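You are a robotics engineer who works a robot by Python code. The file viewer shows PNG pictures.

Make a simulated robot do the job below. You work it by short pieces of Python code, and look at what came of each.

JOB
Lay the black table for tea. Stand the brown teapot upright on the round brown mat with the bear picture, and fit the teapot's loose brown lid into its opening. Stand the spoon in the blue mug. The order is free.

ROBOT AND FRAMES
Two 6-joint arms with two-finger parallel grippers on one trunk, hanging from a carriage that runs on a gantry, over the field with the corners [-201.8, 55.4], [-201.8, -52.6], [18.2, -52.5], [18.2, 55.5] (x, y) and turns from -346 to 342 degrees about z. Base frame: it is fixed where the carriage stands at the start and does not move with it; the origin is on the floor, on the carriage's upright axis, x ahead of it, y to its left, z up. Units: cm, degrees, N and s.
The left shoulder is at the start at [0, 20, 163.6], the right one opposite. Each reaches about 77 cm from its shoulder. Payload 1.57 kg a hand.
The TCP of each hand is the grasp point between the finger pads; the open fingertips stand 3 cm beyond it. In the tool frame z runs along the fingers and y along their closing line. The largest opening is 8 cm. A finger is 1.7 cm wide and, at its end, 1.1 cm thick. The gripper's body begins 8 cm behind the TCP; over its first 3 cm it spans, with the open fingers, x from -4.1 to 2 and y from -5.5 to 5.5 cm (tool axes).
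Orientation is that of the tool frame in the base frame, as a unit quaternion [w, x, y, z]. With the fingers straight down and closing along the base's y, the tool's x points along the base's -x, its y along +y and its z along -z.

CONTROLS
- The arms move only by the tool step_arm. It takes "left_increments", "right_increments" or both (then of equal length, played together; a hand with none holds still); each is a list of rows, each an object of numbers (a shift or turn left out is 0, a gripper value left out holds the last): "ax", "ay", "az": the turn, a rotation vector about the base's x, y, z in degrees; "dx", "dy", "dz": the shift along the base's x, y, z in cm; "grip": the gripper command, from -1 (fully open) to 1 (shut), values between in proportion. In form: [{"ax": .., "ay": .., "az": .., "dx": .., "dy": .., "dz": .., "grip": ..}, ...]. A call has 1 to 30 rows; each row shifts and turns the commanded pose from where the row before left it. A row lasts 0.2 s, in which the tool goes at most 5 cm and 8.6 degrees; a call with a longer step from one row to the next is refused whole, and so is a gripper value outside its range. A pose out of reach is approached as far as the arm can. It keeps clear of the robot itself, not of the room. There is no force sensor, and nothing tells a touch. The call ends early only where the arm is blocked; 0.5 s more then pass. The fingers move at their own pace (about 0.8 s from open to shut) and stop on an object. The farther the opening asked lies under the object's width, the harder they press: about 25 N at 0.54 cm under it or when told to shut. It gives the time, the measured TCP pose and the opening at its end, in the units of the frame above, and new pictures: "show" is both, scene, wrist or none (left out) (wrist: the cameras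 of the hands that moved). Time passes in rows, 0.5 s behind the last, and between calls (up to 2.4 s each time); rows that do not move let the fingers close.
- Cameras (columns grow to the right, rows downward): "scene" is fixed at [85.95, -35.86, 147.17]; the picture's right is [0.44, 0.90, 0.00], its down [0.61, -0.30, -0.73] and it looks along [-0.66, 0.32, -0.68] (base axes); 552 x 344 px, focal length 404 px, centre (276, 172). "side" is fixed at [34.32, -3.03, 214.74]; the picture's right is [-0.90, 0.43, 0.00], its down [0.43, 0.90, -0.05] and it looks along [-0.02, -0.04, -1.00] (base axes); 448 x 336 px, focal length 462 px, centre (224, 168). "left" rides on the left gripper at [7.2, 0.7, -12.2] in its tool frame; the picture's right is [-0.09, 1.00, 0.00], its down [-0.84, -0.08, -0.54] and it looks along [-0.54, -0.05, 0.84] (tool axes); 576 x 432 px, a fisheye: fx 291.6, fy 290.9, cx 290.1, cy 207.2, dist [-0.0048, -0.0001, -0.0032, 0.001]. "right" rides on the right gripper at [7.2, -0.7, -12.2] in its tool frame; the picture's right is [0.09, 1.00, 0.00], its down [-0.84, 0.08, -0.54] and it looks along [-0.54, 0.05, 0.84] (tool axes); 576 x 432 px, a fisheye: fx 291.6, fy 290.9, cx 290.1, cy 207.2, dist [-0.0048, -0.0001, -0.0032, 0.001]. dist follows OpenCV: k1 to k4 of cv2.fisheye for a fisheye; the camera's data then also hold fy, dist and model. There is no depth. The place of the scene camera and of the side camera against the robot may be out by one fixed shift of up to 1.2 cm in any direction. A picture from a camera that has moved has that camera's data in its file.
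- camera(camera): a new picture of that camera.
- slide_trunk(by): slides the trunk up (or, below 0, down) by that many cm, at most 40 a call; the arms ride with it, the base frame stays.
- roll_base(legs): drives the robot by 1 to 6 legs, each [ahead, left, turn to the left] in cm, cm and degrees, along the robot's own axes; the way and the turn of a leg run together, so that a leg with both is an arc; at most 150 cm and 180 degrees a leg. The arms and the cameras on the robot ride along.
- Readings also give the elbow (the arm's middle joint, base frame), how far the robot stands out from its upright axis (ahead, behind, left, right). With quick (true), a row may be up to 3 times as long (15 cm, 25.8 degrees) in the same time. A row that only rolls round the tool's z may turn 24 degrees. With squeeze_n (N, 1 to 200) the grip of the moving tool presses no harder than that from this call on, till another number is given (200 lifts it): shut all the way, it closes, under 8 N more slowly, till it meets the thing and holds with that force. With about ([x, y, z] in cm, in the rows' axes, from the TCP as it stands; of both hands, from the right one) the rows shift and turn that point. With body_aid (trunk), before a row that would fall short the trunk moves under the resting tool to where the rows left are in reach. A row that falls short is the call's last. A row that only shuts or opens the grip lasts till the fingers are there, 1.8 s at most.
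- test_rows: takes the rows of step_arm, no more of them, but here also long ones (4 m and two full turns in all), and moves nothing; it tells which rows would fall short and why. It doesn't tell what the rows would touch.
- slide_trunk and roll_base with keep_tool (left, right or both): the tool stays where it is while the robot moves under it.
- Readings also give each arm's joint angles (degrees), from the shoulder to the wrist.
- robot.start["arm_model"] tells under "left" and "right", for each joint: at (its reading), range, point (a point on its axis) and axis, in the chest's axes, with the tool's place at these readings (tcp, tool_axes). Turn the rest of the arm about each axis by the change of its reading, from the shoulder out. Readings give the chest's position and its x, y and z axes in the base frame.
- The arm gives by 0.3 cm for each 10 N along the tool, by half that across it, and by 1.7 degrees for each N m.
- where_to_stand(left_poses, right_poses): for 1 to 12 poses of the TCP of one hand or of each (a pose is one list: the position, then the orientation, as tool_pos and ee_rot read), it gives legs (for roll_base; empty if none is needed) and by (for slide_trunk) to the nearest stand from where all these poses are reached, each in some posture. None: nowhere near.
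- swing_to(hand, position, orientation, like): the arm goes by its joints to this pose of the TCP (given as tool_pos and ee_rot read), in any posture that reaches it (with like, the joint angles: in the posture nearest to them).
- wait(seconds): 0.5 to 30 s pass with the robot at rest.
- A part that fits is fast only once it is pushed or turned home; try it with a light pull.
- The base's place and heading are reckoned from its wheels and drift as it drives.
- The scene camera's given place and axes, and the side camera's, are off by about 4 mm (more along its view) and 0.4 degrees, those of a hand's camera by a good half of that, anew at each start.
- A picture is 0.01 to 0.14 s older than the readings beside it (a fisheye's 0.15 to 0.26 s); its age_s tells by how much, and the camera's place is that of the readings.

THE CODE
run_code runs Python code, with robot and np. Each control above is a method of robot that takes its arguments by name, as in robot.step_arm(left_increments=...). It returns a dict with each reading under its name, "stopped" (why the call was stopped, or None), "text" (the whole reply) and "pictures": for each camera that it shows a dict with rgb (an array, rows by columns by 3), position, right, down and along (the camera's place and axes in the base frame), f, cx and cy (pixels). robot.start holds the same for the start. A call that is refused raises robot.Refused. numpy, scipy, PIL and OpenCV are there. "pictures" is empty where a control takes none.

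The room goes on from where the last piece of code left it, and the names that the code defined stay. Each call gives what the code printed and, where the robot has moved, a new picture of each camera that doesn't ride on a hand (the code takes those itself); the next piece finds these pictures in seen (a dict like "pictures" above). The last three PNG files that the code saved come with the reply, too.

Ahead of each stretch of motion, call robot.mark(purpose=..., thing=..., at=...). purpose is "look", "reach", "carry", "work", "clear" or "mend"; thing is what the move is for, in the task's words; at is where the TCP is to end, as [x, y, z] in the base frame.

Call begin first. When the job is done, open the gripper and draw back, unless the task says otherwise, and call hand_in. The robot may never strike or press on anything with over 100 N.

Request:
begin()

```text
The code runs in /workdir/runs/start0.
time_s: 0.0
left_tool_pos: [32.03, 20.04, 103.32]
left_ee_rot: [0.248, 0.0, 0.969, 0.0]
left_grip_width: 7.98
left_joint angles: [0.0, -6.7, 0.0, 79.8, 0.1, -44.4, -0.1]
left_elbow: [-0.27, 19.83, 132.8]
right_tool_pos: [38.53, -24.69, 103.32]
right_ee_rot: [0.0, 0.0, 1.0, -0.001]
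right_grip_width: 8.0
right_joint angles: [7.0, 38.7, 0.0, 16.3, 0.0, -55.0, -7.0]
right_elbow: [21.49, -23.01, 142.12]
trunk travel left (down, up): [-63.5, 0.1]
robot x, y, heading: [0.3, -0.08, 0.1]
stands out: [42.8, 9.4, 26.3, 30.2]
chest position: [-0.06, 0.07, 163.42]
chest axes: [[1.0, 0.0, 0.0], [0.0, 1.0, 0.0], [0.0, 0.0, 1.0]]
at 0 s; pictures: scene, side
```

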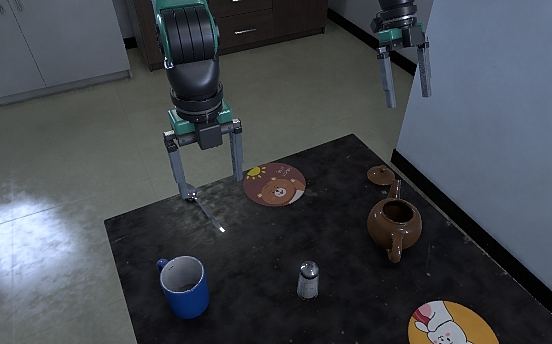

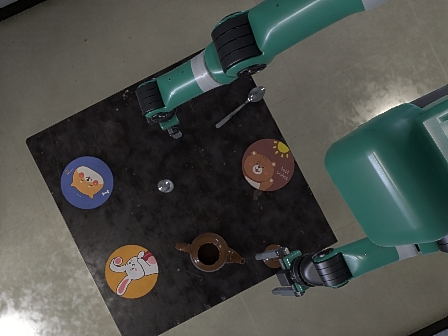

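```python
import numpy as np, cv2, json
from PIL import Image
print(robot.start.keys())
print({k:v for k,v in robot.start.items() if k not in('pictures','text')})
P={}
for c in ['scene','side','left','right']:
    r=robot.camera(camera=c)
    p=r['pictures'][c]; P[c]=p
    print(c,{k:v for k,v in p.items() if k!='rgb'})
def save(p,name,scale=2,box=None):
    im=Image.fromarray(np.asarray(p['rgb']).astype(np.uint8))
    if box: im=im.crop(box)
    im=im.resize((im.width*scale,im.height*scale),Image.BICUBIC); im.save(name)
save(P['scene'],'scene.png',3); save(P['side'],'side.png',3)
im=np.hstack([P['left']['rgb'],P['right']['rgb']]); Image.fromarray(im).resize((2304*3//4,864*3//4),Image.BICUBIC).save('w.png')
```

```text
dict_keys(['stopped', 'text', 'time_s', 'left_tool_pos', 'left_ee_rot', 'left_grip_width', 'left_joint angles', 'left_elbow', 'right_tool_pos', 'right_ee_rot', 'right_grip_width', 'right_joint angles', 'right_elbow', 'trunk travel left (down, up)', 'robot x, y, heading', 'stands out', 'chest position', 'chest axes', 'pictures', 'arm_model'])
{'stopped': None, 'time_s': 0.0, 'left_tool_pos': [32.03, 20.04, 103.32], 'left_ee_rot': [0.248, 0.0, 0.969, 0.0], 'left_grip_width': 7.98, 'left_joint angles': [0.0, -6.7, 0.0, 79.8, 0.1, -44.4, -0.1], 'left_elbow': [-0.27, 19.83, 132.8], 'right_tool_pos': [38.53, -24.69, 103.32], 'right_ee_rot': [0.0, 0.0, 1.0, -0.001], 'right_grip_width': 8.0, 'right_joint angles': [7.0, 38.7, 0.0, 16.3, 0.0, -55.0, -7.0], 'right_elbow': [21.49, -23.01, 142.12], 'trunk travel left (down, up)': [-63.5, 0.1], 'robot x, y, heading': [0.3, -0.08, 0.1], 'stands out': [42.8, 9.4, 26.3, 30.2], 'chest position': [-0.06, 0.07, 163.42], 'chest axes': [[1.0, 0.0, 0.0], [0.0, 1.0, 0.0], [0.0, 0.0, 1.0]], 'arm_model': {'left': {'at': [0.02, -6.75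, 0.0, 79.8, 0.06, -44.39, -0.08], 'range': [[-107.0, 107.0], [-66.0, 124.0], [0.0, 0.0], [2.0, 147.0], [-164.0, 164.0], [-55.0, 115.0], [-172.0, 172.0]], 'point': [[0.0, 19.96, 9.52], [0.0, 19.96, 0.0], [-1.07, 19.96, -9.02], [-0.24, 19.96, -30.47], [5.98, 19.96, -35.86], [21.27, 19.96, -40.52], [24.63, 19.96, -46.66]], 'axis': [[0.0, 0.0, 1.0], [0.0004, -1.0, 0.0], [0.0, 0.0, 0.0], [0.0004, -1.0, 0.0], [-0.9565, -0.0004, 0.2916], [0.0007, -1.0, 0.001], [-0.4796, 0.0005, 0.8775]], 'slides': [False, False, False, False, False, False, False], 'tcp': [32.07, 19.95, -60.27], 'tool_axes': [[-0.8775, 0.0004, -0.4796], [0.0006, 1.0, -0.0003], [0.4796, -0.0005, -0.8775]]}, 'right': {'at': [7.01, 38.74, 0.0, 16.27, 0.0, -55.0, -7.0], 'range': [[-107.0, 107.0], [-66.0, 124.0], [0.0, 0.0], [2.0, 147.0], [-164.0, 164.0], [-55.0, 115.0], [-172.0, 172.0]], 'point': [[0.0, -19.96, 9.52], [0.0, -19.96, 0.0], [5.64, -20.65, -7.09], [21.4, -22.59, -21.53], [25.61, -23.11, -28.59], [38.61, -24.7, -37.76], [38.61, -24.7, -44.76]], 'axis': [[0.0, 0.0, -1.0], [-0.122, -0.9925, 0.0], [0.0, 0.0, 0.0], [-0.122, -0.9925, 0.0], [0.8131, -0.0999, -0.5735], [-0.122, -0.9925, 0.0], [0.0, 0.0, -1.0]], 'slides': [False, False, False, False, False, False, False], 'tcp': [38.61, -24.7, -60.26], 'tool_axes': [[-1.0, 0.0, 0.0], [0.0, 1.0, 0.0], [0.0, 0.0, -1.0]]}}}
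scene {'position': array([ 85.95, -35.86, 147.17]), 'right': array([0.4385, 0.8987, 0.    ]), 'down': array([ 0.6102, -0.2977, -0.7342]), 'along': array([-0.6598,  0.3219, -0.679 ]), 'f': 404.1, 'cx': 276.0, 'cy': 172.0, 'age_s': 0.048}
side {'position': array([ 34.32,  -3.03, 214.74]), 'right': array([-0.9048,  0.4258,  0.    ]), 'down': array([ 0.4253,  0.9039, -0.0451]), 'along': array([-0.0192, -0.0408, -0.999 ]), 'f': 461.6, 'cx': 224.0, 'cy': 168.0, 'age_s': 0.089}
left {'position': array([ 19.89,  20.85, 110.45]), 'right': array([0.0817, 0.9957, 0.044 ]), 'down': array([ 0.4738, -0.0776,  0.8772]), 'along': array([ 0.8768, -0.0508, -0.4781]), 'f': 291.6, 'cx': 290.1, 'cy': 207.2, 'fy': 290.9, 'dist': array([-0.0048, -0.0001, -0.0032,  0.001 ]), 'model': 'fisheye', 'age_s': 0.188}
right {'position': array([ 31.31, -25.5 , 115.37]), 'right': array([-9.260e-02,  9.958e-01, -4.000e-04]), 'down': array([0.8374, 0.0781, 0.5409]), 'along': array([ 0.5386,  0.0497, -0.8411]), 'f': 291.6, 'cx': 290.1, 'cy': 207.2, 'fy': 290.9, 'dist': array([-0.0048, -0.0001, -0.0032,  0.001 ]), 'model': 'fisheye', 'age_s': 0.253}
at 0 s; pictures: scene.png, side.png, w.png
```

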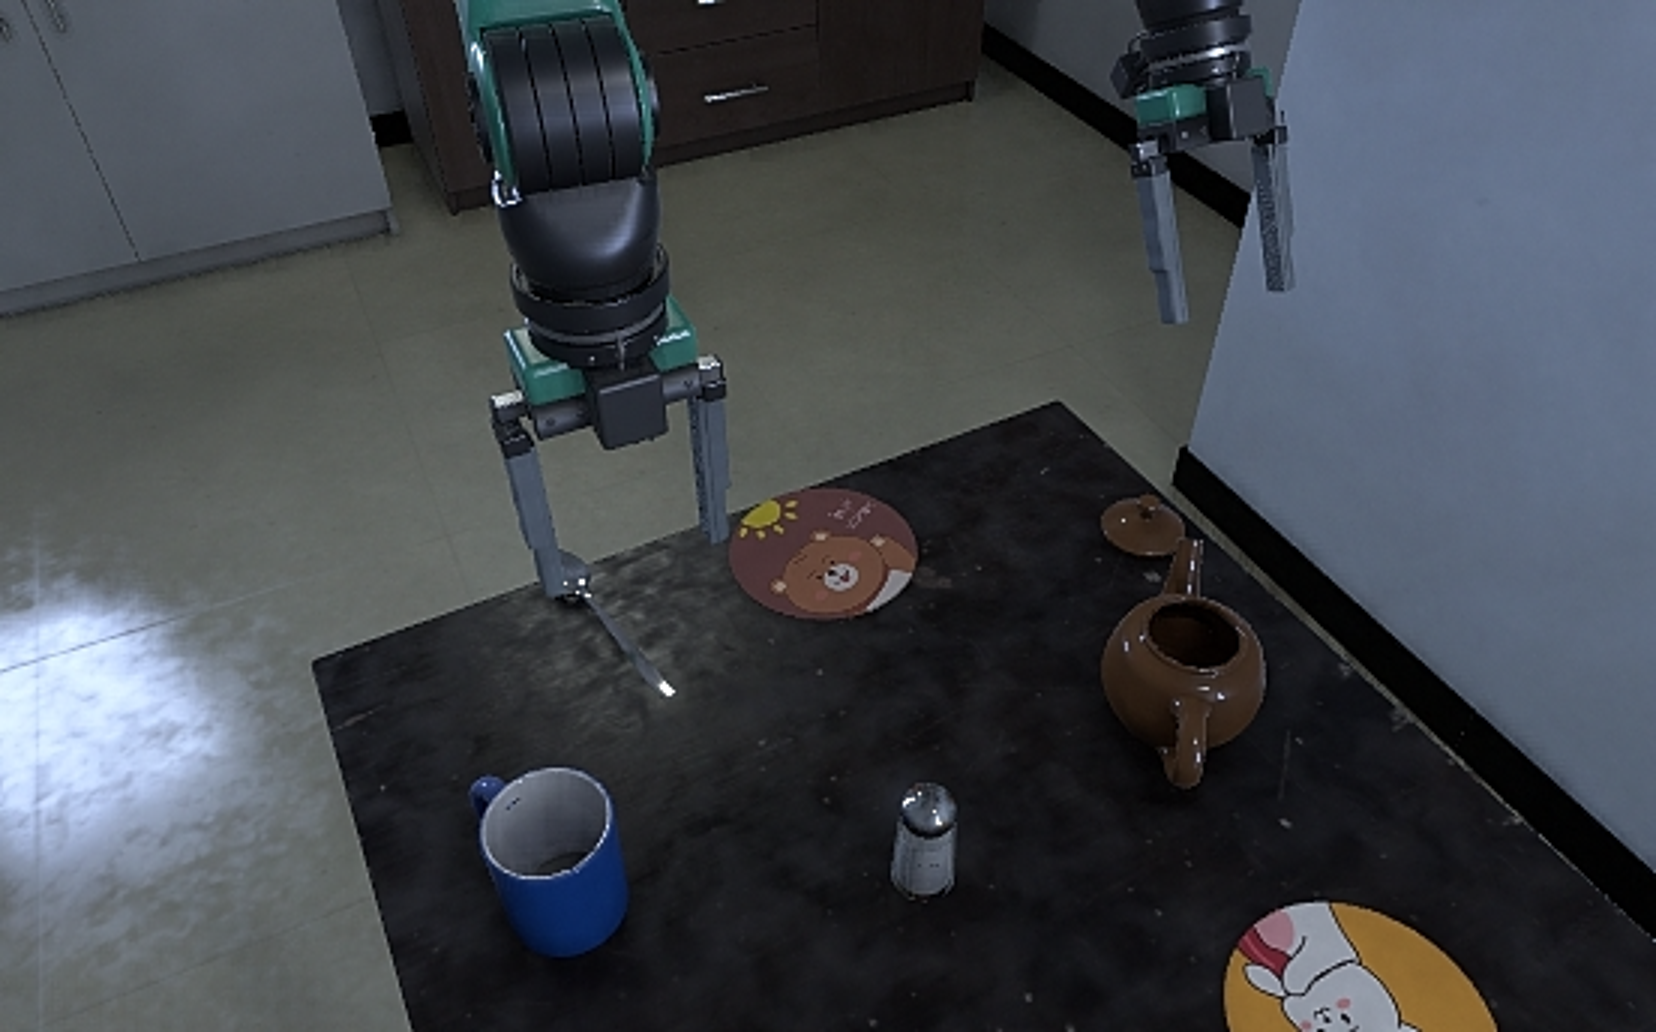

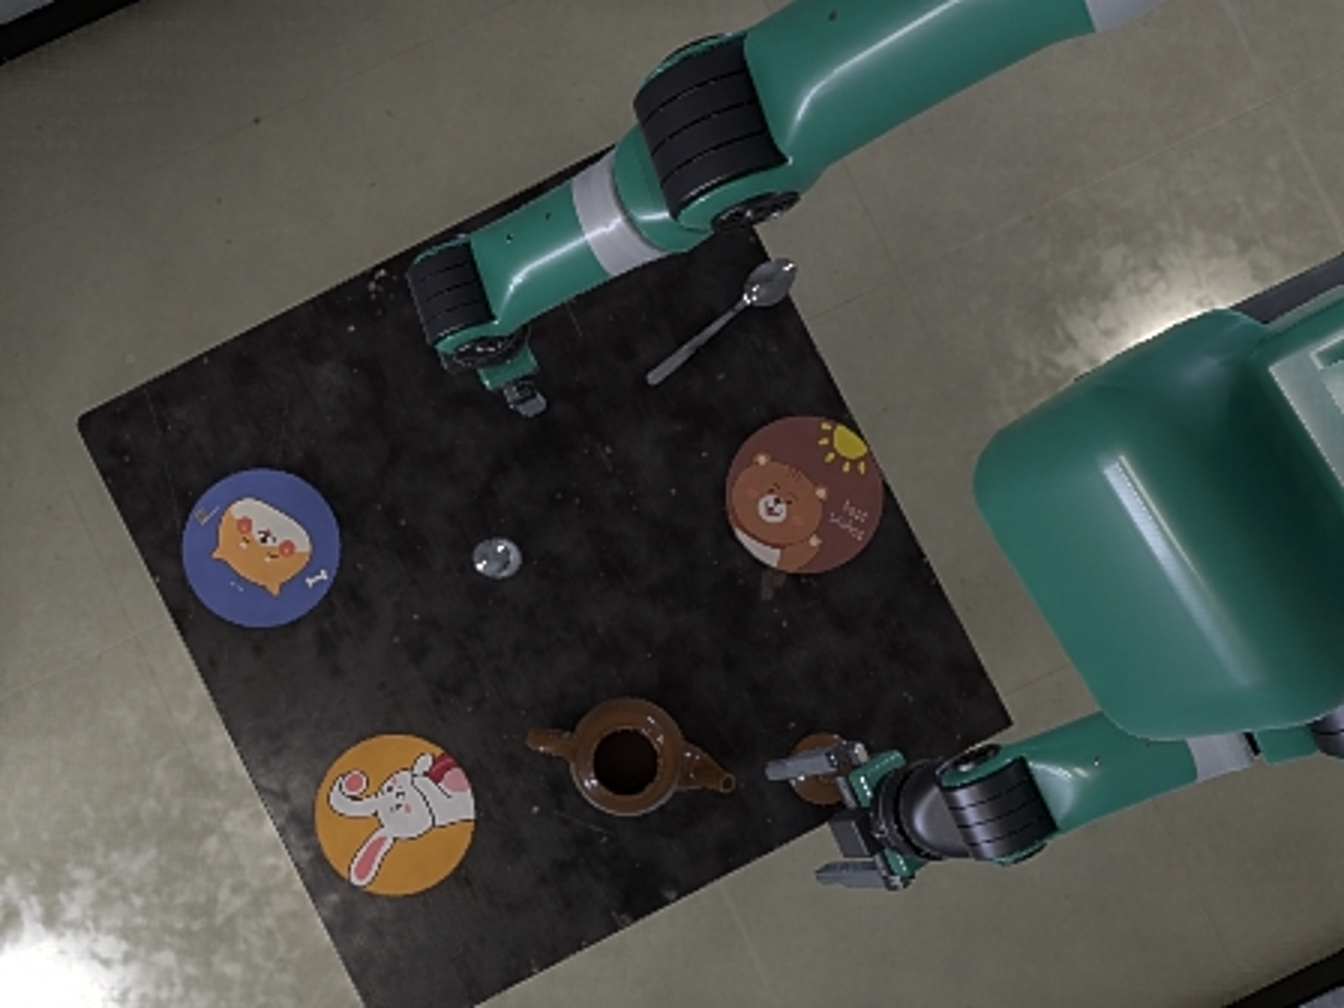

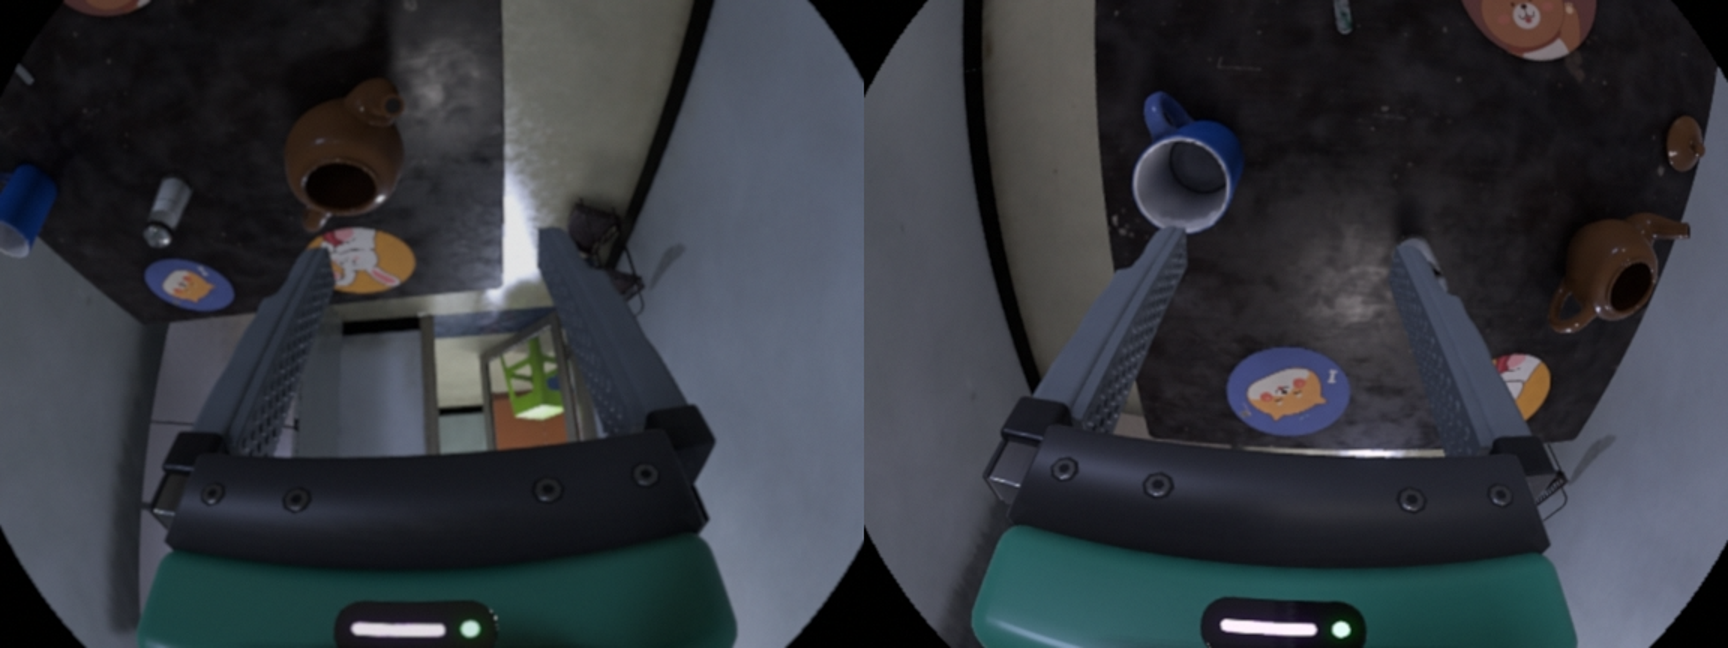

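```python
from scipy.spatial.transform import Rotation as Rot
from PIL import ImageDraw
def ray(p,u,v):
    x=(u-p['cx'])/p['f']; y=(v-p['cy'])/p.get('fy',p['f'])
    if p.get('model')=='fisheye':
        td=np.hypot(x,y); k=p['dist']; t=td
        for _ in range(20):
            t=td/(1+k[0]*t**2+k[1]*t**4+k[2]*t**6+k[3]*t**8)
        s=np.sin(t)/max(td,1e-9)
        d=np.array([x*s,y*s,np.cos(t)])
    else: d=np.array([x,y,1.])
    d=d[0]*np.array(p['right'])+d[1]*np.array(p['down'])+d[2]*np.array(p['along'])
    return np.array(p['position'],float),d/np.linalg.norm(d)
def proj(p,X):
    X=np.atleast_2d(np.array(X,float))-p['position']
    x=X@p['right'];y=X@p['down'];z=X@p['along']
    if p.get('model')=='fisheye':
        r=np.hypot(x,y); t=np.arctan2(r,z);k=p['dist']
        td=t*(1+k[0]*t**2+k[1]*t**4+k[2]*t**6+k[3]*t**8)
        return np.c_[p['cx']+p['f']*td*x/r,p['cy']+p['fy']*td*y/r]
    return np.c_[p['cx']+p['f']*x/z,p['cy']+p['f']*y/z]
def tri(obs):
    A=np.zeros((3,3));b=np.zeros(3);rs=[]
    for p,u,v in obs:
        o,d=ray(p,u,v);M=np.eye(3)-np.outer(d,d);A+=M;b+=M@o;rs.append((o,M))
    X=np.linalg.solve(A,b)
    return X.round(2),[round(float(np.linalg.norm(M@(X-o))),2) for o,M in rs]
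def onz(p,u,v,z):
    o,d=ray(p,u,v); return o+d*(z-o[2])/d[2]
def zoom(p,box,s=8,gam=0.7,grid=10,pts=None):
    a=np.asarray(p['rgb']).astype(float)/255
    a=(a**gam*255).astype(np.uint8)
    im=Image.fromarray(a).crop(box); im=im.resize((im.width*s,im.height*s),Image.BICUBIC)
    d=ImageDraw.Draw(im)
    # pixel centre u sits at (u-box0+0.5)*s
    for u in range((box[0]//grid+1)*grid,box[2],grid):
        x=(u-box[0]+.5)*s; d.line([(x,0),(x,8)],fill=(255,255,0)); d.text((x+2,8),str(u),fill=(255,255,0))
        for v in range((box[1]//grid+1)*grid,box[3],grid):
            y=(v-box[1]+.5)*s; d.ellipse([x-1,y-1,x+1,y+1],fill=(0,255,255))
    for v in range((box[1]//grid+1)*grid,box[3],grid):
        y=(v-box[1]+.5)*s; d.line([(0,y),(8,y)],fill=(255,255,0)); d.text((10,y-5),str(v),fill=(255,255,0))
    if pts is not None:
        for X in pts:
            for u,v in proj(p,X):
                x=(u-box[0]+.5)*s;y=(v-box[1]+.5)*s; d.ellipse([x-1.5,y-1.5,x+1.5,y+1.5],fill=(255,0,0))
    return im
def sheet(ims,name):
    W=sum(i.width for i in ims)+10*len(ims);H=max(i.height for i in ims)
    o=Image.new('RGB',(W,H));x=0
    for i in ims:o.paste(i,(x,0));x+=i.width+10
    o.save(name)
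sheet([zoom(P['scene'],(350,155,440,275),8),zoom(P['side'],(165,215,295,290),8)],'a.png')
sheet([zoom(P['left'],(175,40,285,165),7),zoom(P['right'],(445,65,570,235),6)],'b.png')
sheet([zoom(P['scene'],(170,150,320,245),6),zoom(P['side'],(205,75,305,200),7)],'c.png')
```

```text
at 0 s; pictures: a.png, b.png, c.png
```

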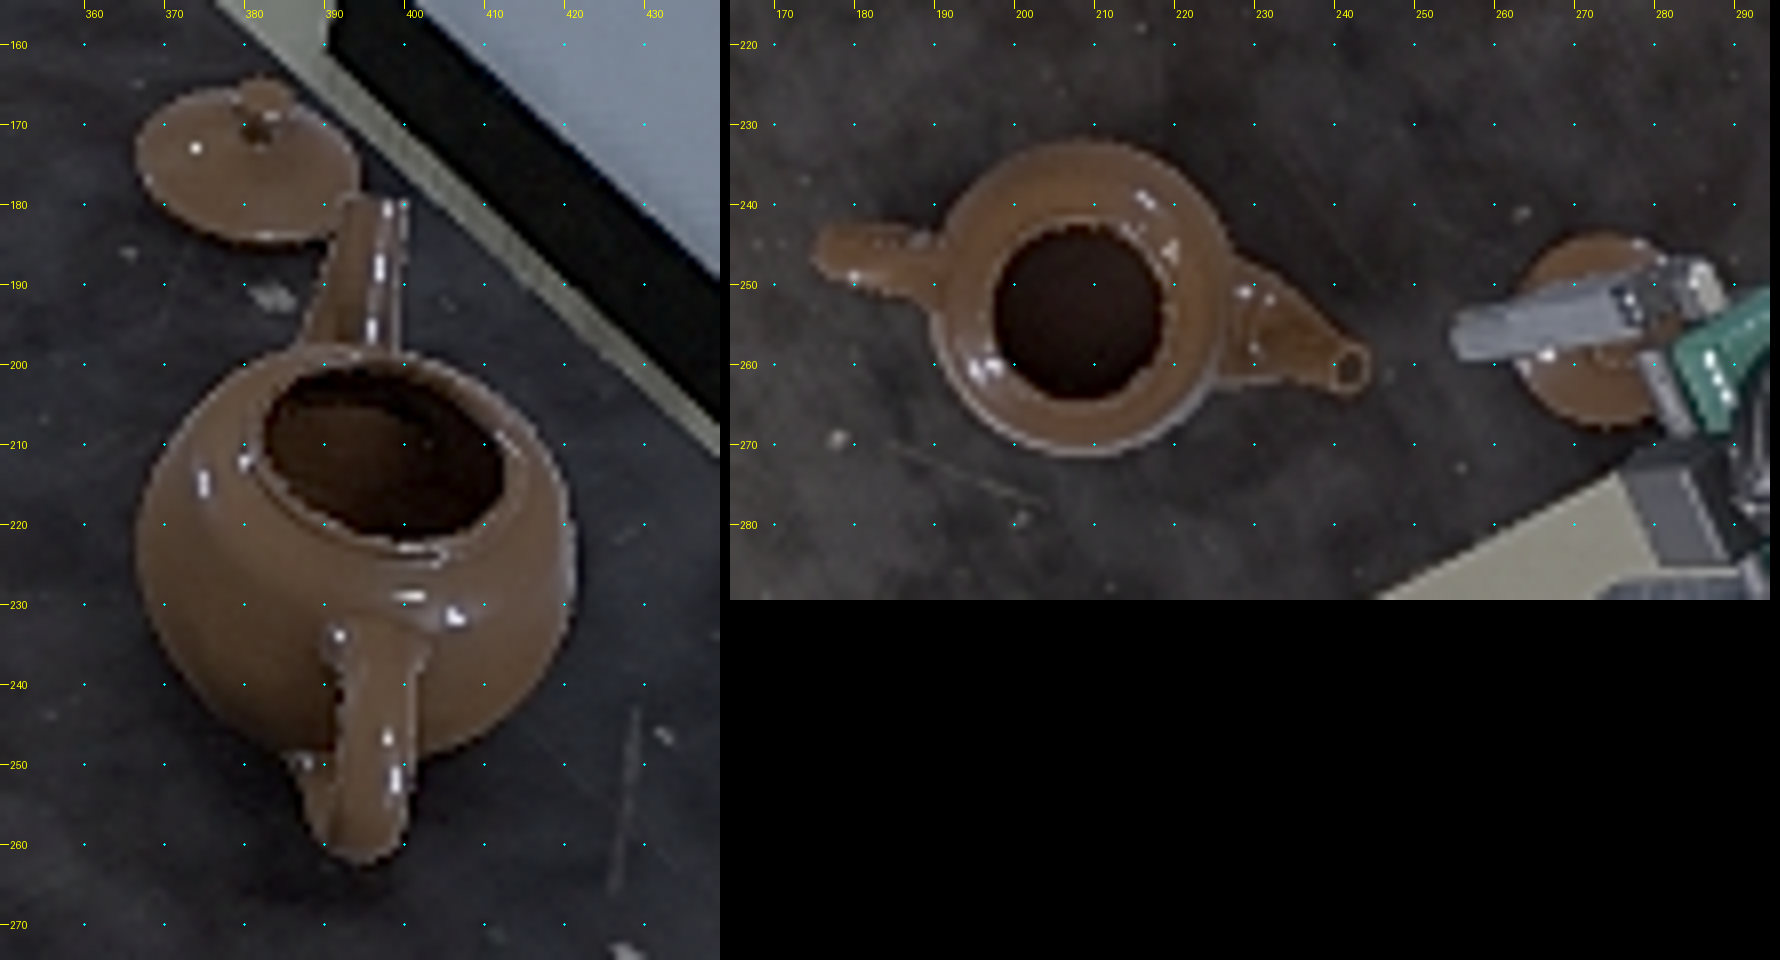

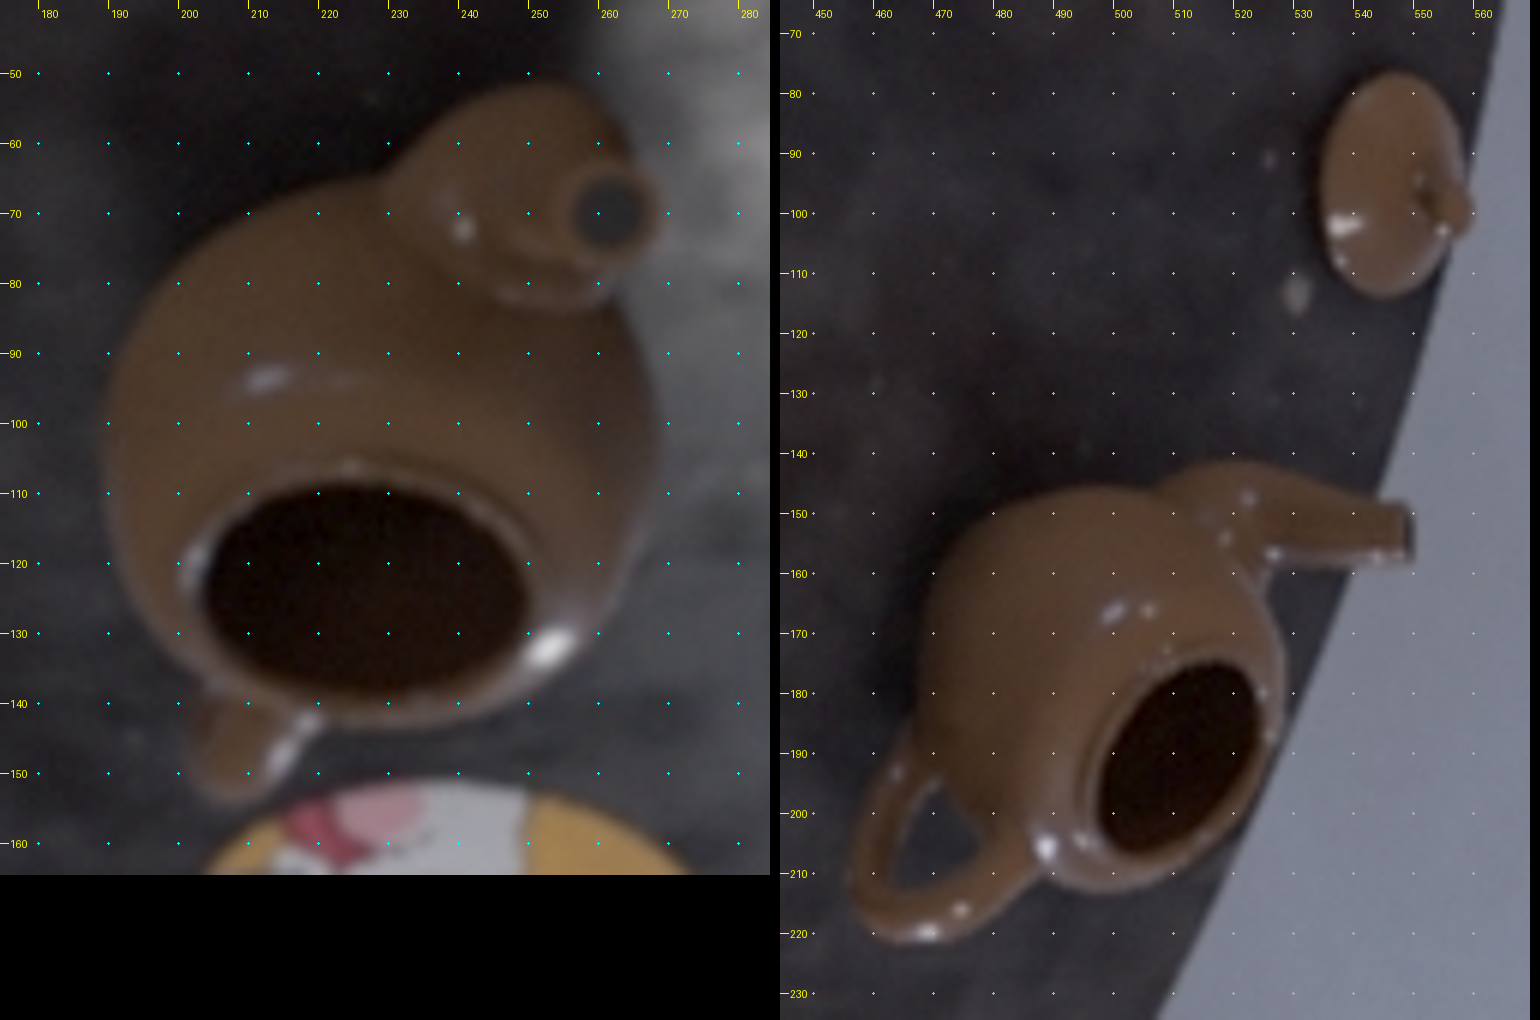

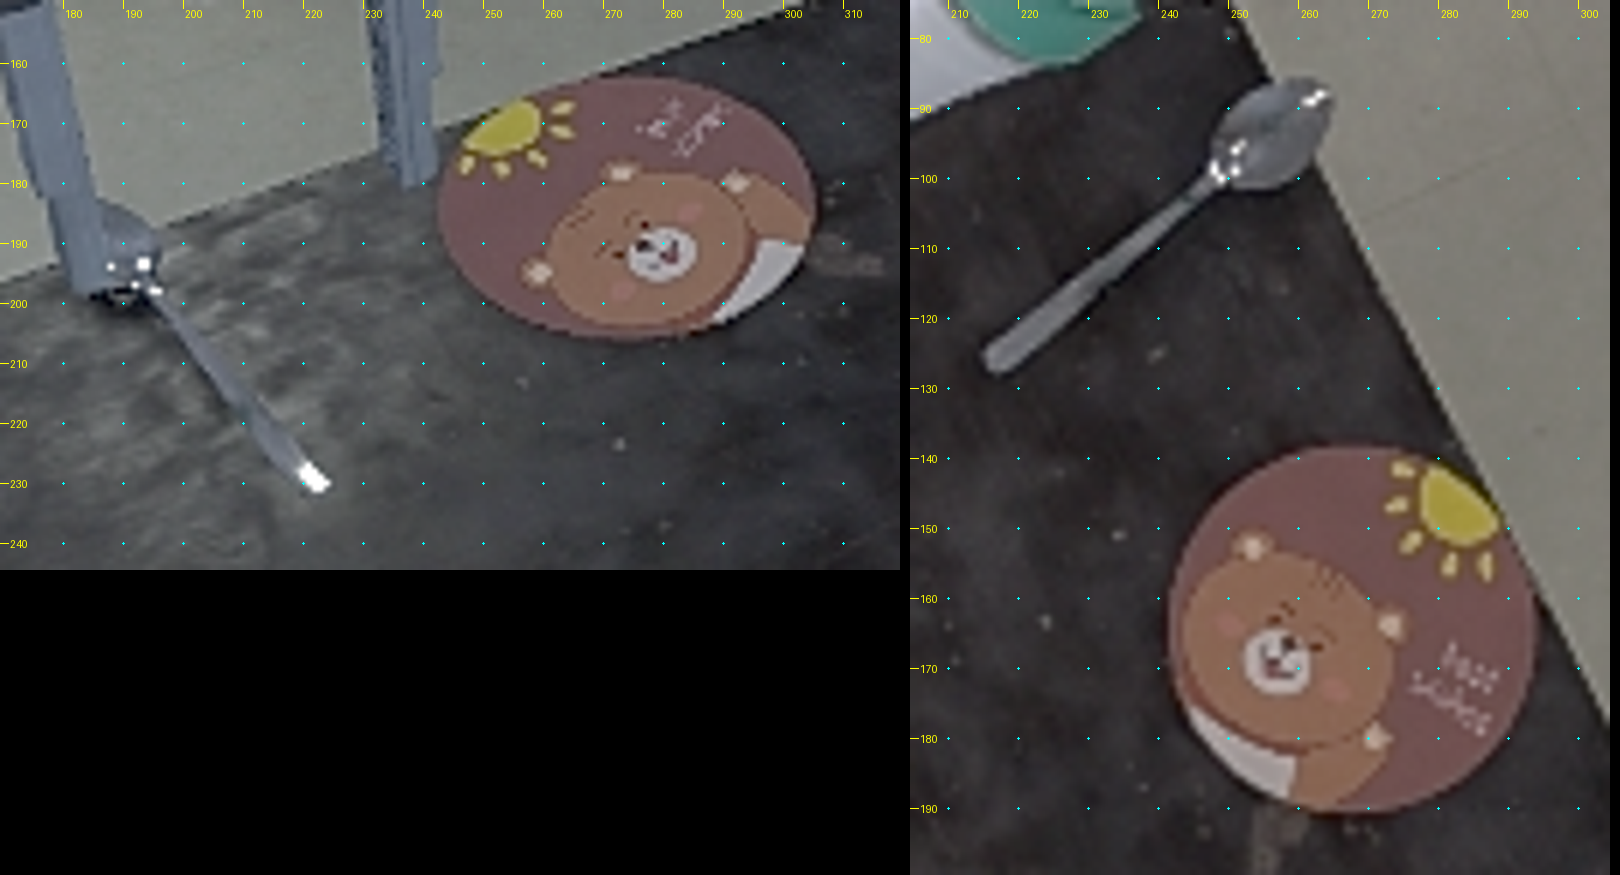

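```python
S,D,L,R=P['scene'],P['side'],P['left'],P['right']
print('bear nose',tri([(S,276.7,190.3),(D,258.5,166.5)]))
print('bear ear',tri([(S,259.3,195),(D,253.5,152.7)]))
print('bear ear2',tri([(S,273,178.3),(D,273,163.8)]))
print('speck',tri([(S,272.7,223.3),(D,224,163.3)]))
print('spoon end',tri([(S,223,231),(D,216,126.5)]))
print('opening',tri([(S,397.5,211),(D,208,253.6)]),tri([(L,226.5,123.7),(R,511,190.7)]),tri([(S,397.5,211),(D,208,253.6),(L,226.5,123.7),(R,511,190.7)]))
print('spout',tri([(S,396.5,179.5),(D,242,260.5)]),tri([(L,261.5,70),(R,549,153)]))
print('knob',tri([(S,382.7,166.5),(R,556.5,99.7)]))
print('lid c',tri([(S,380.3,175.3),(R,546.5,95),(D,274,255.7)]))
print('speck2',tri([(S,383.5,191.5),(R,530.5,113.3)]))
sheet([zoom(R,(170,0,340,170),6),zoom(S,(145,245,220,325),8)],'a.png')
sheet([zoom(R,(380,0,520,60),7),zoom(L,(0,0,140,200),5)],'b.png')
sheet([zoom(R,(230,220,470,310),6)],'c.png')
```

```text
bear nose (array([22.04, -4.6 , 75.15]), [0.1, 0.1])
bear ear (array([21.58, -9.1 , 75.05]), [0.04, 0.04])
bear ear2 (array([17.7, -3.5, 75.1]), [0.07, 0.07])
speck (array([31.05, -9.99, 74.85]), [0.05, 0.05])
spoon end (array([ 28.47, -21.17,  75.24]), [0.01, 0.01])
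opening (array([46.24, 11.63, 83.81]), [0.13, 0.13]) (array([45.99, 11.46, 82.76]), [0.2, 0.2]) (array([46.02, 11.68, 83.  ]), [0.54, 0.21, 0.12, 0.49])
spout (array([38.43, 17.5 , 83.74]), [0.18, 0.18]) (array([38.13, 17.32, 82.8 ]), [0.26, 0.26])
knob (array([28.66, 22.4 , 77.16]), [0.56, 0.56])
lid c (array([29.01, 21.7 , 74.77]), [0.56, 0.5, 0.28])
speck2 (array([33.34, 19.94, 73.48]), [0.49, 0.49])
at 0 s; pictures: a.png, b.png, c.png
```

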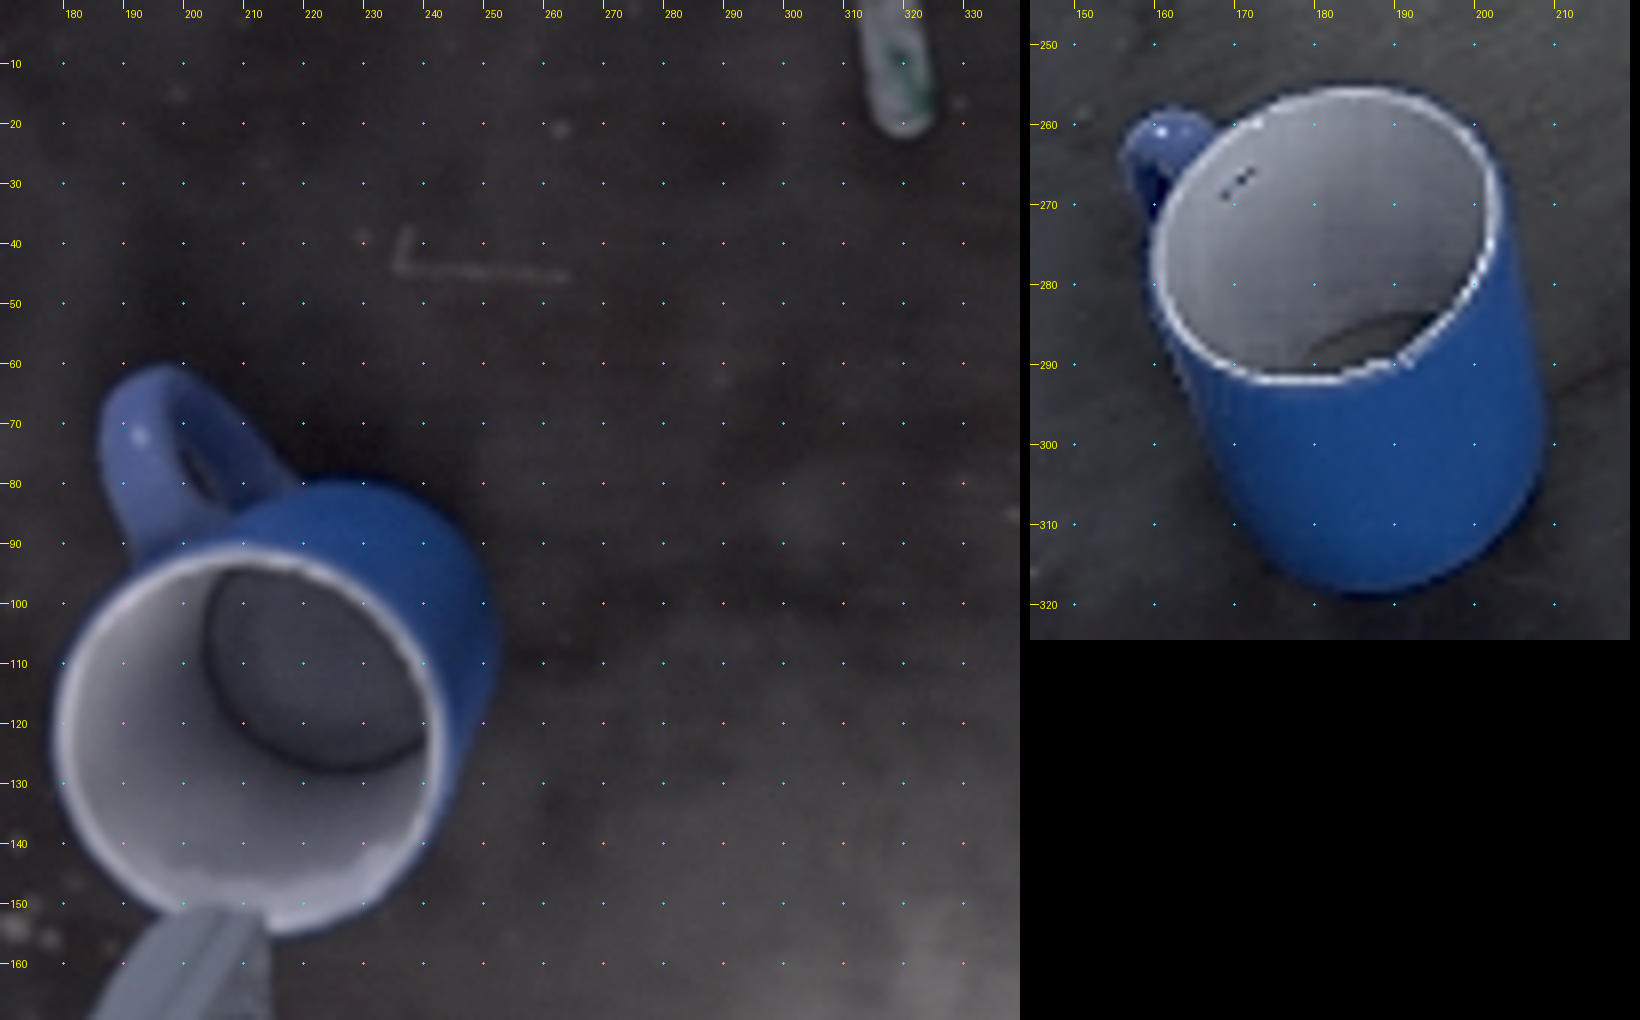

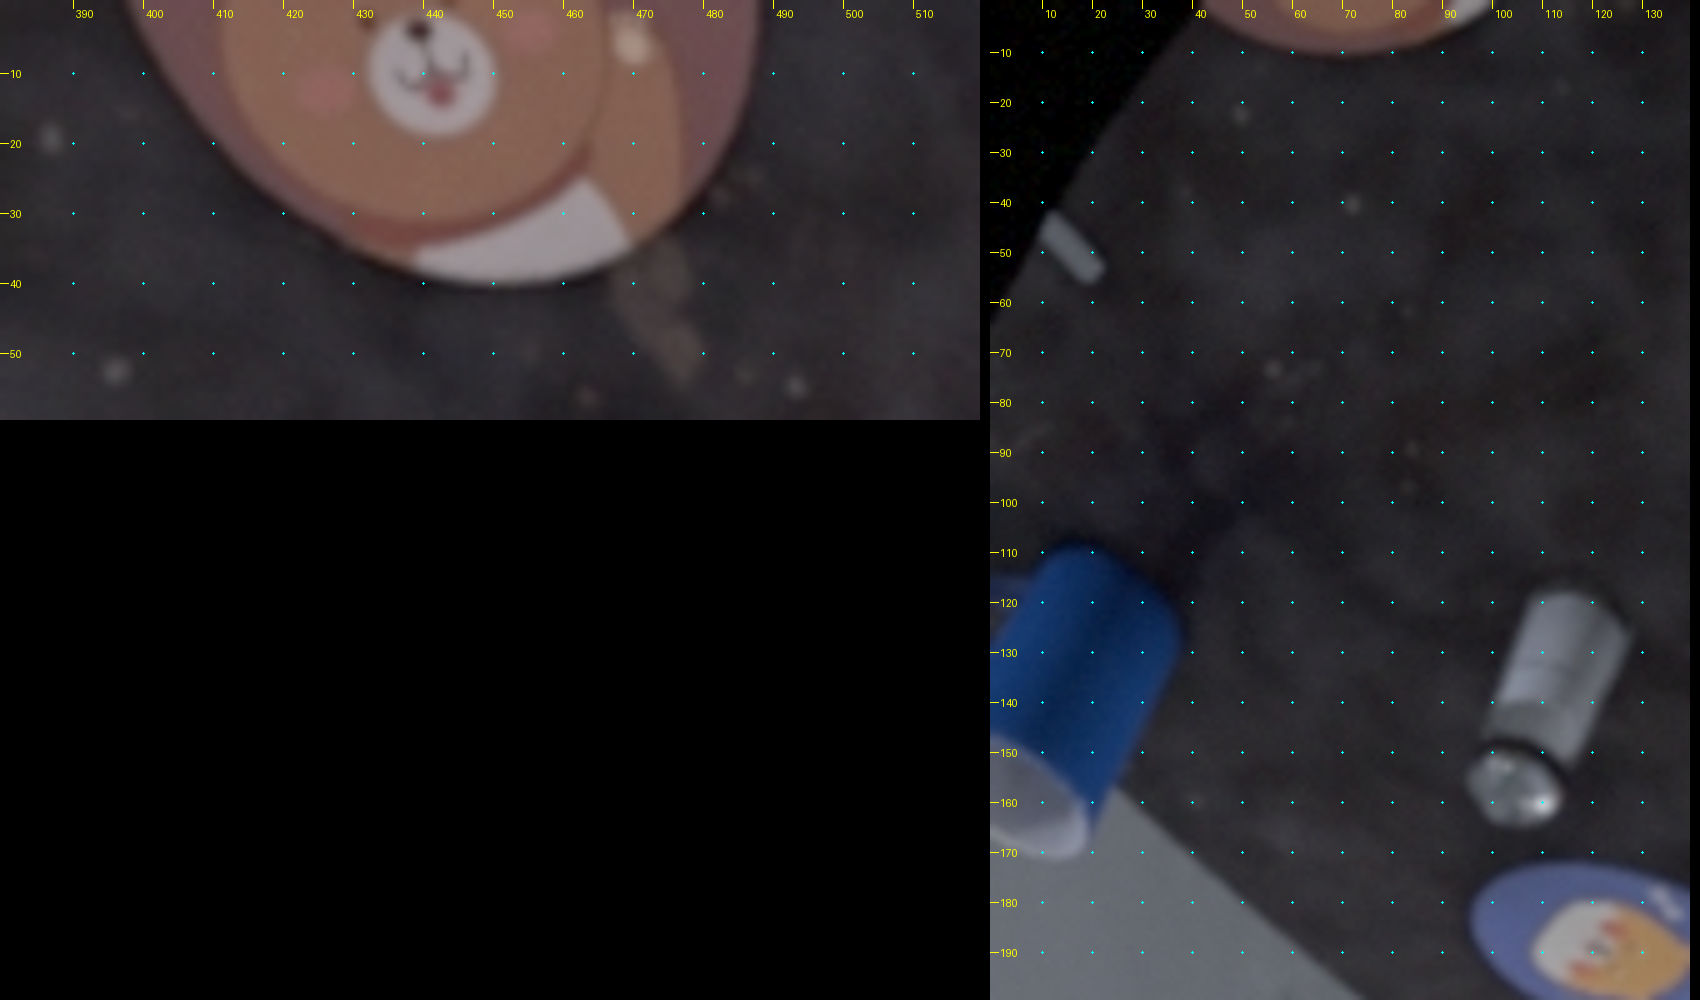

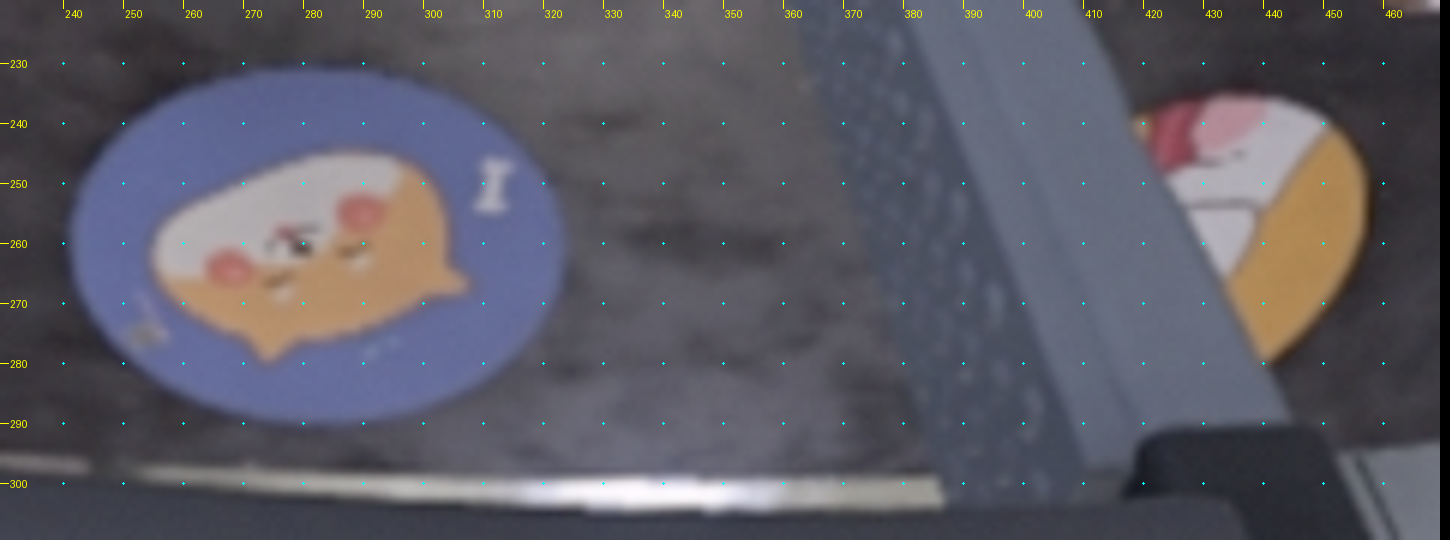

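```python
from scipy.optimize import least_squares
pts={
'nose':{'scene':(276.7,190.3),'side':(258.5,166.5),'right':(439.3,4)},
'paw':{'scene':(292.2,179.8),'side':(271,180),'right':(470,6)},
'A':{'scene':(272.7,223.3),'side':(224,163.3),'right':(396,52.5),'left':(72,40.3)},
'B':{'scene':(256.5,213),'side':(234.3,151),'right':(387,19),'left':(50,22.3)},
'sp':{'scene':(223,231),'side':(216,126.5),'right':(320,21),'left':(21,54.7)},
'open':{'scene':(397.5,211),'side':(208,253.6),'left':(226.5,123.7),'right':(511,190.7)},
'spout':{'scene':(396.5,179.5),'side':(242,260.5),'left':(261.5,70),'right':(549,153)},
'dog':{'side':(88,179.3),'right':(280,260.5),'left':(121.5,189)},
'knob':{'scene':(382.7,166.5),'right':(556.5,99.7)},
'sp2':{'scene':(383.5,191.5),'right':(530.5,113.3)},
'ear':{'scene':(259.3,195),'side':(253.5,152.7)},
}
cams=['scene','side','left','right']
def adj(p,d):
    q=dict(p); Rm=Rot.from_rotvec(np.radians(d[3:6])).as_matrix()
    q['position']=np.array(p['position'])+d[:3]
    for k in('right','down','along'): q[k]=Rm@np.array(p[k])
    return q
names=list(pts)
X0=np.array([tri([(P[c],*uv) for c,uv in pts[n].items()])[0] for n in names])
def camset(x):
    sh=x[24:27]; out={}
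    for i,c in enumerate(cams):
        d=x[6*i:6*i+6].copy()
        if i<2:d[:3]+=sh
        out[c]=adj(P[c],d)
    return out
def res(x):
    C=camset(x);X=x[27:].reshape(-1,3);r=[]
    for n,Xi in zip(names,X):
        for c,uv in pts[n].items(): r+=list((proj(C[c],Xi)[0]-uv)/0.5)
    for i in range(4):
        s=(0.3,0.3) if i<2 else (0.15,0.17)
        r+=list(x[6*i:6*i+3]/s[0])+list(x[6*i+3:6*i+6]/s[1])
    r+=list(x[24:27]/0.6)
    z=[X[names.index(n)][2] for n in('A','B','sp2')]; r+=list((np.array(z)-np.mean(z))/0.05)
    return np.array(r)
sol=least_squares(res,np.r_[np.zeros(27),X0.ravel()])
np.set_printoptions(precision=2,suppress=True)
print(sol.cost,sol.x[:24].reshape(4,6),sol.x[24:27])
for n,X in zip(names,sol.x[27:].reshape(-1,3)):print(n,X)
C=camset(sol.x); corr=sol.x.copy()
S,D,L,R=[C[c] for c in cams]
def circ(c,r,n=60,ax=None):
    t=np.linspace(0,2*np.pi,n,endpoint=False); return np.array(c)+r*np.c_[np.cos(t),np.sin(t),0*t]
def fitcirc(obs,x0,z=None):
    def f(x):
        zz=x[2] if z is None else z
        return [np.linalg.norm(onz(p,u,v,zz)[:2]-x[:2])-x[3] for p,l in obs for u,v in l]
    s=least_squares(f,x0); return s.x,np.abs(s.fun).max()
print('mug rim',fitcirc([(R,[(210,92),(180,122),(242.5,124),(190,100),(233,101),(190,145),(235,145)]),(S,[(185,256),(160.5,277),(202.5,270),(178,292),(195,286),(168,263)])],[46,-32,83,4]))
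print('opening',fitcirc([(L,[(203.3,123),(250,126),(224,108.3),(228,139.5)]),(R,[(517,174.7),(504,207),(497.3,197),(524.5,185)]),(S,[(382.3,209),(412.7,213),(394,200),(400,222)]),(D,[(197.3,253.5),(218.7,253.5),(208,242.5),(208,264.7)])],[46,11,83,3]))
print('lid',fitcirc([(R,[(547,76.3),(545,114),(534.5,96),(537,85),(537,108),(555,83)]),(S,[(366.3,174),(394.7,177),(383,184.7),(371,181),(372,166.5)]),(D,[(274,243.7),(274,268),(265,248),(265,264)])],[29,22,75,3.5]))
print('mat',fitcirc([(S,[(242.3,184),(305.6,183),(274,162),(274,206)]),(D,[(241.5,164),(294,164),(267.5,138),(267.5,191)]),(R,[(452,40),(410,20),(486,10)])],[20,-4,74,8]))
```

```text
7.790397350795522 [[-0.06 -0.04 -0.23 -0.23 -0.09  0.07]
 [ 0.    0.01  0.16 -0.08  0.01 -0.15]
 [-0.14 -0.06  0.03 -0.11  0.03 -0.03]
 [ 0.15  0.07 -0.02  0.16 -0.08 -0.09]] [-0.21 -0.13 -0.28]
nose [21.66 -4.94 74.22]
paw [20.08  0.35 74.25]
A [ 30.78 -10.43  74.06]
B [ 26.2  -12.49  74.05]
sp [ 28.22 -21.64  74.35]
open [46.02 11.36 82.91]
spout [38.21 17.25 82.9 ]
dog [ 70.17 -23.74  74.29]
knob [29.13 21.32 77.68]
sp2 [33.71 18.95 74.05]
ear [21.22 -9.49 74.12]
mug rim (array([ 41.37, -33.58,  83.61,   3.76]), np.float64(0.07222961153315133))
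opening (array([46.04, 11.32, 83.06,  3.05]), np.float64(0.1314753167086793))
lid (array([29.15, 21.23, 74.91,  3.6 ]), np.float64(0.13191543518000026))
mat (array([18.87, -4.36, 74.07,  8.06]), np.float64(0.07608345073127154))
at 0 s; pictures: none, as the robot has not moved
```

```python
POT=np.array([46.03,11.33]); TZ=74.05
# handle azimuth from the overhead view
for uv in [(175.3,246),(180,246.2),(186,247)]:
    X=onz(D,*uv,80.5); v=X[:2]-POT; print('handle',X,np.hypot(*v),np.degrees(np.arctan2(v[1],v[0])))
for uv in [(396.5,236),(396.5,245),(395.5,255)]:
    X=onz(S,*uv,81.3); v=X[:2]-POT; print('handleS',X,np.hypot(*v),np.degrees(np.arctan2(v[1],v[0])))
print('width',np.linalg.norm(onz(D,182,242.5,81)-onz(D,181,250.3,81)),np.linalg.norm(onz(S,391.7,245,81.3)-onz(S,401.7,245,81.3)))
az=np.radians(-37); e=np.array([np.cos(az),np.sin(az),0]); n=np.array([-e[1],e[0],0])
def onplane(p,u,v,P0,n):
    o,d=ray(p,u,v); return o+d*((P0-o)@n)/(d@n)
P0=np.r_[POT,TZ]
for uv in [(468,189),(463.5,195),(460.5,202),(458.7,210),(461,217),(468,218.5),(475,215),(481,210),(486,206)]:
    X=onplane(R,*uv,P0,n)-P0; print(uv,round(X@e,2),round(X[2],2))
print('spoon')
for uv in [(216,126.5),(222,121.7),(232,113.7),(240,107),(248,100.3),(256,94),(263.7,87)]:
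    print(uv,onz(D,*uv,74.3),onz(D,*uv,75.3))
e0=onz(D,216,126.5,74.5);e1=onz(D,263.7,87,75); es=(e0-e1);es[2]=0;print(np.linalg.norm(es));es/=np.linalg.norm(es);print(np.degrees(np.arctan2(es[1],es[0])))
ns=np.array([-es[1],es[0],0])
for uv in [(223,231),(216,223),(210,216),(203,207),(196.5,199.5),(189,190)]:
    print(uv,onplane(S,*uv,e0,ns))
print('salt',tri([(S,309,270),(D,165.5,186),(L,104.5,157)]))
print('table corners',onz(S,104,220,TZ),onz(S,353,133.5,TZ),onz(D,337,241,TZ),onz(D,26,140,TZ))
AM=robot.start['arm_model']
def fk(side,q):
    m=AM[side]; T=np.eye(4); pts=[]
    for i in range(7):
        a=np.array(m['axis'][i]); p=np.array(m['point'][i])
        pts.append((T@np.r_[p,1])[:3])
        if np.linalg.norm(a)<.5: continue
        Rm=Rot.from_rotvec(a/np.linalg.norm(a)*np.radians(q[i]-m['at'][i])).as_matrix()
        A=np.eye(4);A[:3,:3]=Rm;A[:3,3]=p-Rm@p; T=T@A
    return (T@np.r_[m['tcp'],1])[:3],T[:3,:3]@np.array(m['tool_axes']).T,pts
print(fk('left',AM['left']['at'])[:2])
def ik(side,pos,Rm,chest,head=0,q0=None):
    m=AM[side];H=Rot.from_euler('z',head,degrees=True).as_matrix()
    p=H.T@(np.array(pos)-chest);Rt=H.T@Rm
    idx=[0,1,3,4,5,6];rg=np.array(m['range'])[idx]
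    q0=np.array(m['at'] if q0 is None else q0,float)
    def f(x):
        q=np.zeros(7);q[idx]=x;a,b,_=fk(side,q)
        return np.r_[a-p,20*Rot.from_matrix(b@Rt.T).as_rotvec()]
    s=least_squares(f,np.clip(q0[idx],rg[:,0]+.5,rg[:,1]-.5),bounds=(rg[:,0],rg[:,1]))
    q=np.zeros(7);q[idx]=s.x;return q,np.linalg.norm(s.fun)
def ori(yaw,tilt):
    # fingers down, leaned forward by tilt toward the azimuth yaw
    return (Rot.from_euler('z',yaw,degrees=True)*Rot.from_euler('y',180-tilt,degrees=True)).as_matrix()
def quat(Rm):
    q=Rot.from_matrix(Rm).as_quat();return [float(q[3]),*map(float,q[:3])]
def mat(q): return Rot.from_quat([q[1],q[2],q[3],q[0]]).as_matrix()
print(quat(ori(0,28.7)))
print(robot.test_rows(right_increments=[{'dx':-15,'dz':-8},{'dz':-5},{'dz':-5},{'dz':-8}])['text'])
```

```text
handle [53.85  5.53 80.5 ] 9.731271233893505 -36.560866172022685
handle [52.64  6.17 80.5 ] 8.391857449499144 -37.97787635548569
handle [51.18  7.12 80.5 ] 6.652953219134922 -39.312730828406174
handleS [50.32  8.12 81.3 ] 5.359318300695715 -36.82535029508429
handleS [52.12  6.7  81.3 ] 7.652739383028906 -37.25090819817018
handleS [53.96  5.01 81.3 ] 10.136138032418103 -38.56700145026817
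width 2.244666299300869 1.9841257629768847
(468, 189) 5.24 1.71
(463.5, 195) 6.61 2.12
(460.5, 202) 7.87 2.99
(458.7, 210) 9.04 4.23
(461, 217) 9.48 5.89
(468, 218.5) 8.68 7.2
(475, 215) 7.37 7.61
(481, 210) 6.03 7.64
(486, 206) 4.93 7.69
spoon
(216, 126.5) [ 28.15 -21.59  74.3 ] [ 28.19 -21.46  75.3 ]
(222, 121.7) [ 25.86 -22.14  74.3 ] [ 25.92 -22.01  75.3 ]
(232, 113.7) [ 22.04 -23.06  74.3 ] [ 22.13 -22.92  75.3 ]
(240, 107) [ 18.94 -23.87  74.3 ] [ 19.05 -23.73  75.3 ]
(248, 100.3) [ 15.84 -24.69  74.3 ] [ 15.97 -24.54  75.3 ]
(256, 94) [ 12.79 -25.4   74.3 ] [ 12.94 -25.24  75.3 ]
(263.7, 87) [  9.72 -26.34  74.3 ] [  9.89 -26.18  75.3 ]
18.900363225885364
14.264022534428472
(223, 231) [ 27.97 -21.61  74.17]
(216, 223) [ 25.28 -22.3   74.45]
(210, 216) [ 22.91 -22.9   74.76]
(203, 207) [ 20.16 -23.6   75.5 ]
(196.5, 199.5) [ 17.45 -24.29  75.82]
(189, 190) [ 14.34 -25.08  76.57]
salt (array([ 49.37, -11.6 ,  81.67]), [0.39, 0.52, 0.34])
table corners [ 12.54 -45.5   74.05] [10.46 25.46 74.05] [ 9.94 25.54 74.05] [ 82.41 -42.75  74.05]
(array([ 32.07,  19.95, -60.27]), array([[-0.88,  0.  ,  0.48],
       [ 0.  ,  1.  , -0.  ],
       [-0.48, -0.  , -0.88]]))
[0.2478445443159999, 0.0, 0.9687998151593519, 0.0]
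right hand would fall short: row 1, 2, 3, 4 (row 1: joint 5 at its end (1 is at the shoulder); short by 16.0 cm and 0.0 degrees; no clear posture reaches the last pose from here; with body_aid the robot looks for a place from which the rows are in reach)
at 0 s; pictures: scene, side
```

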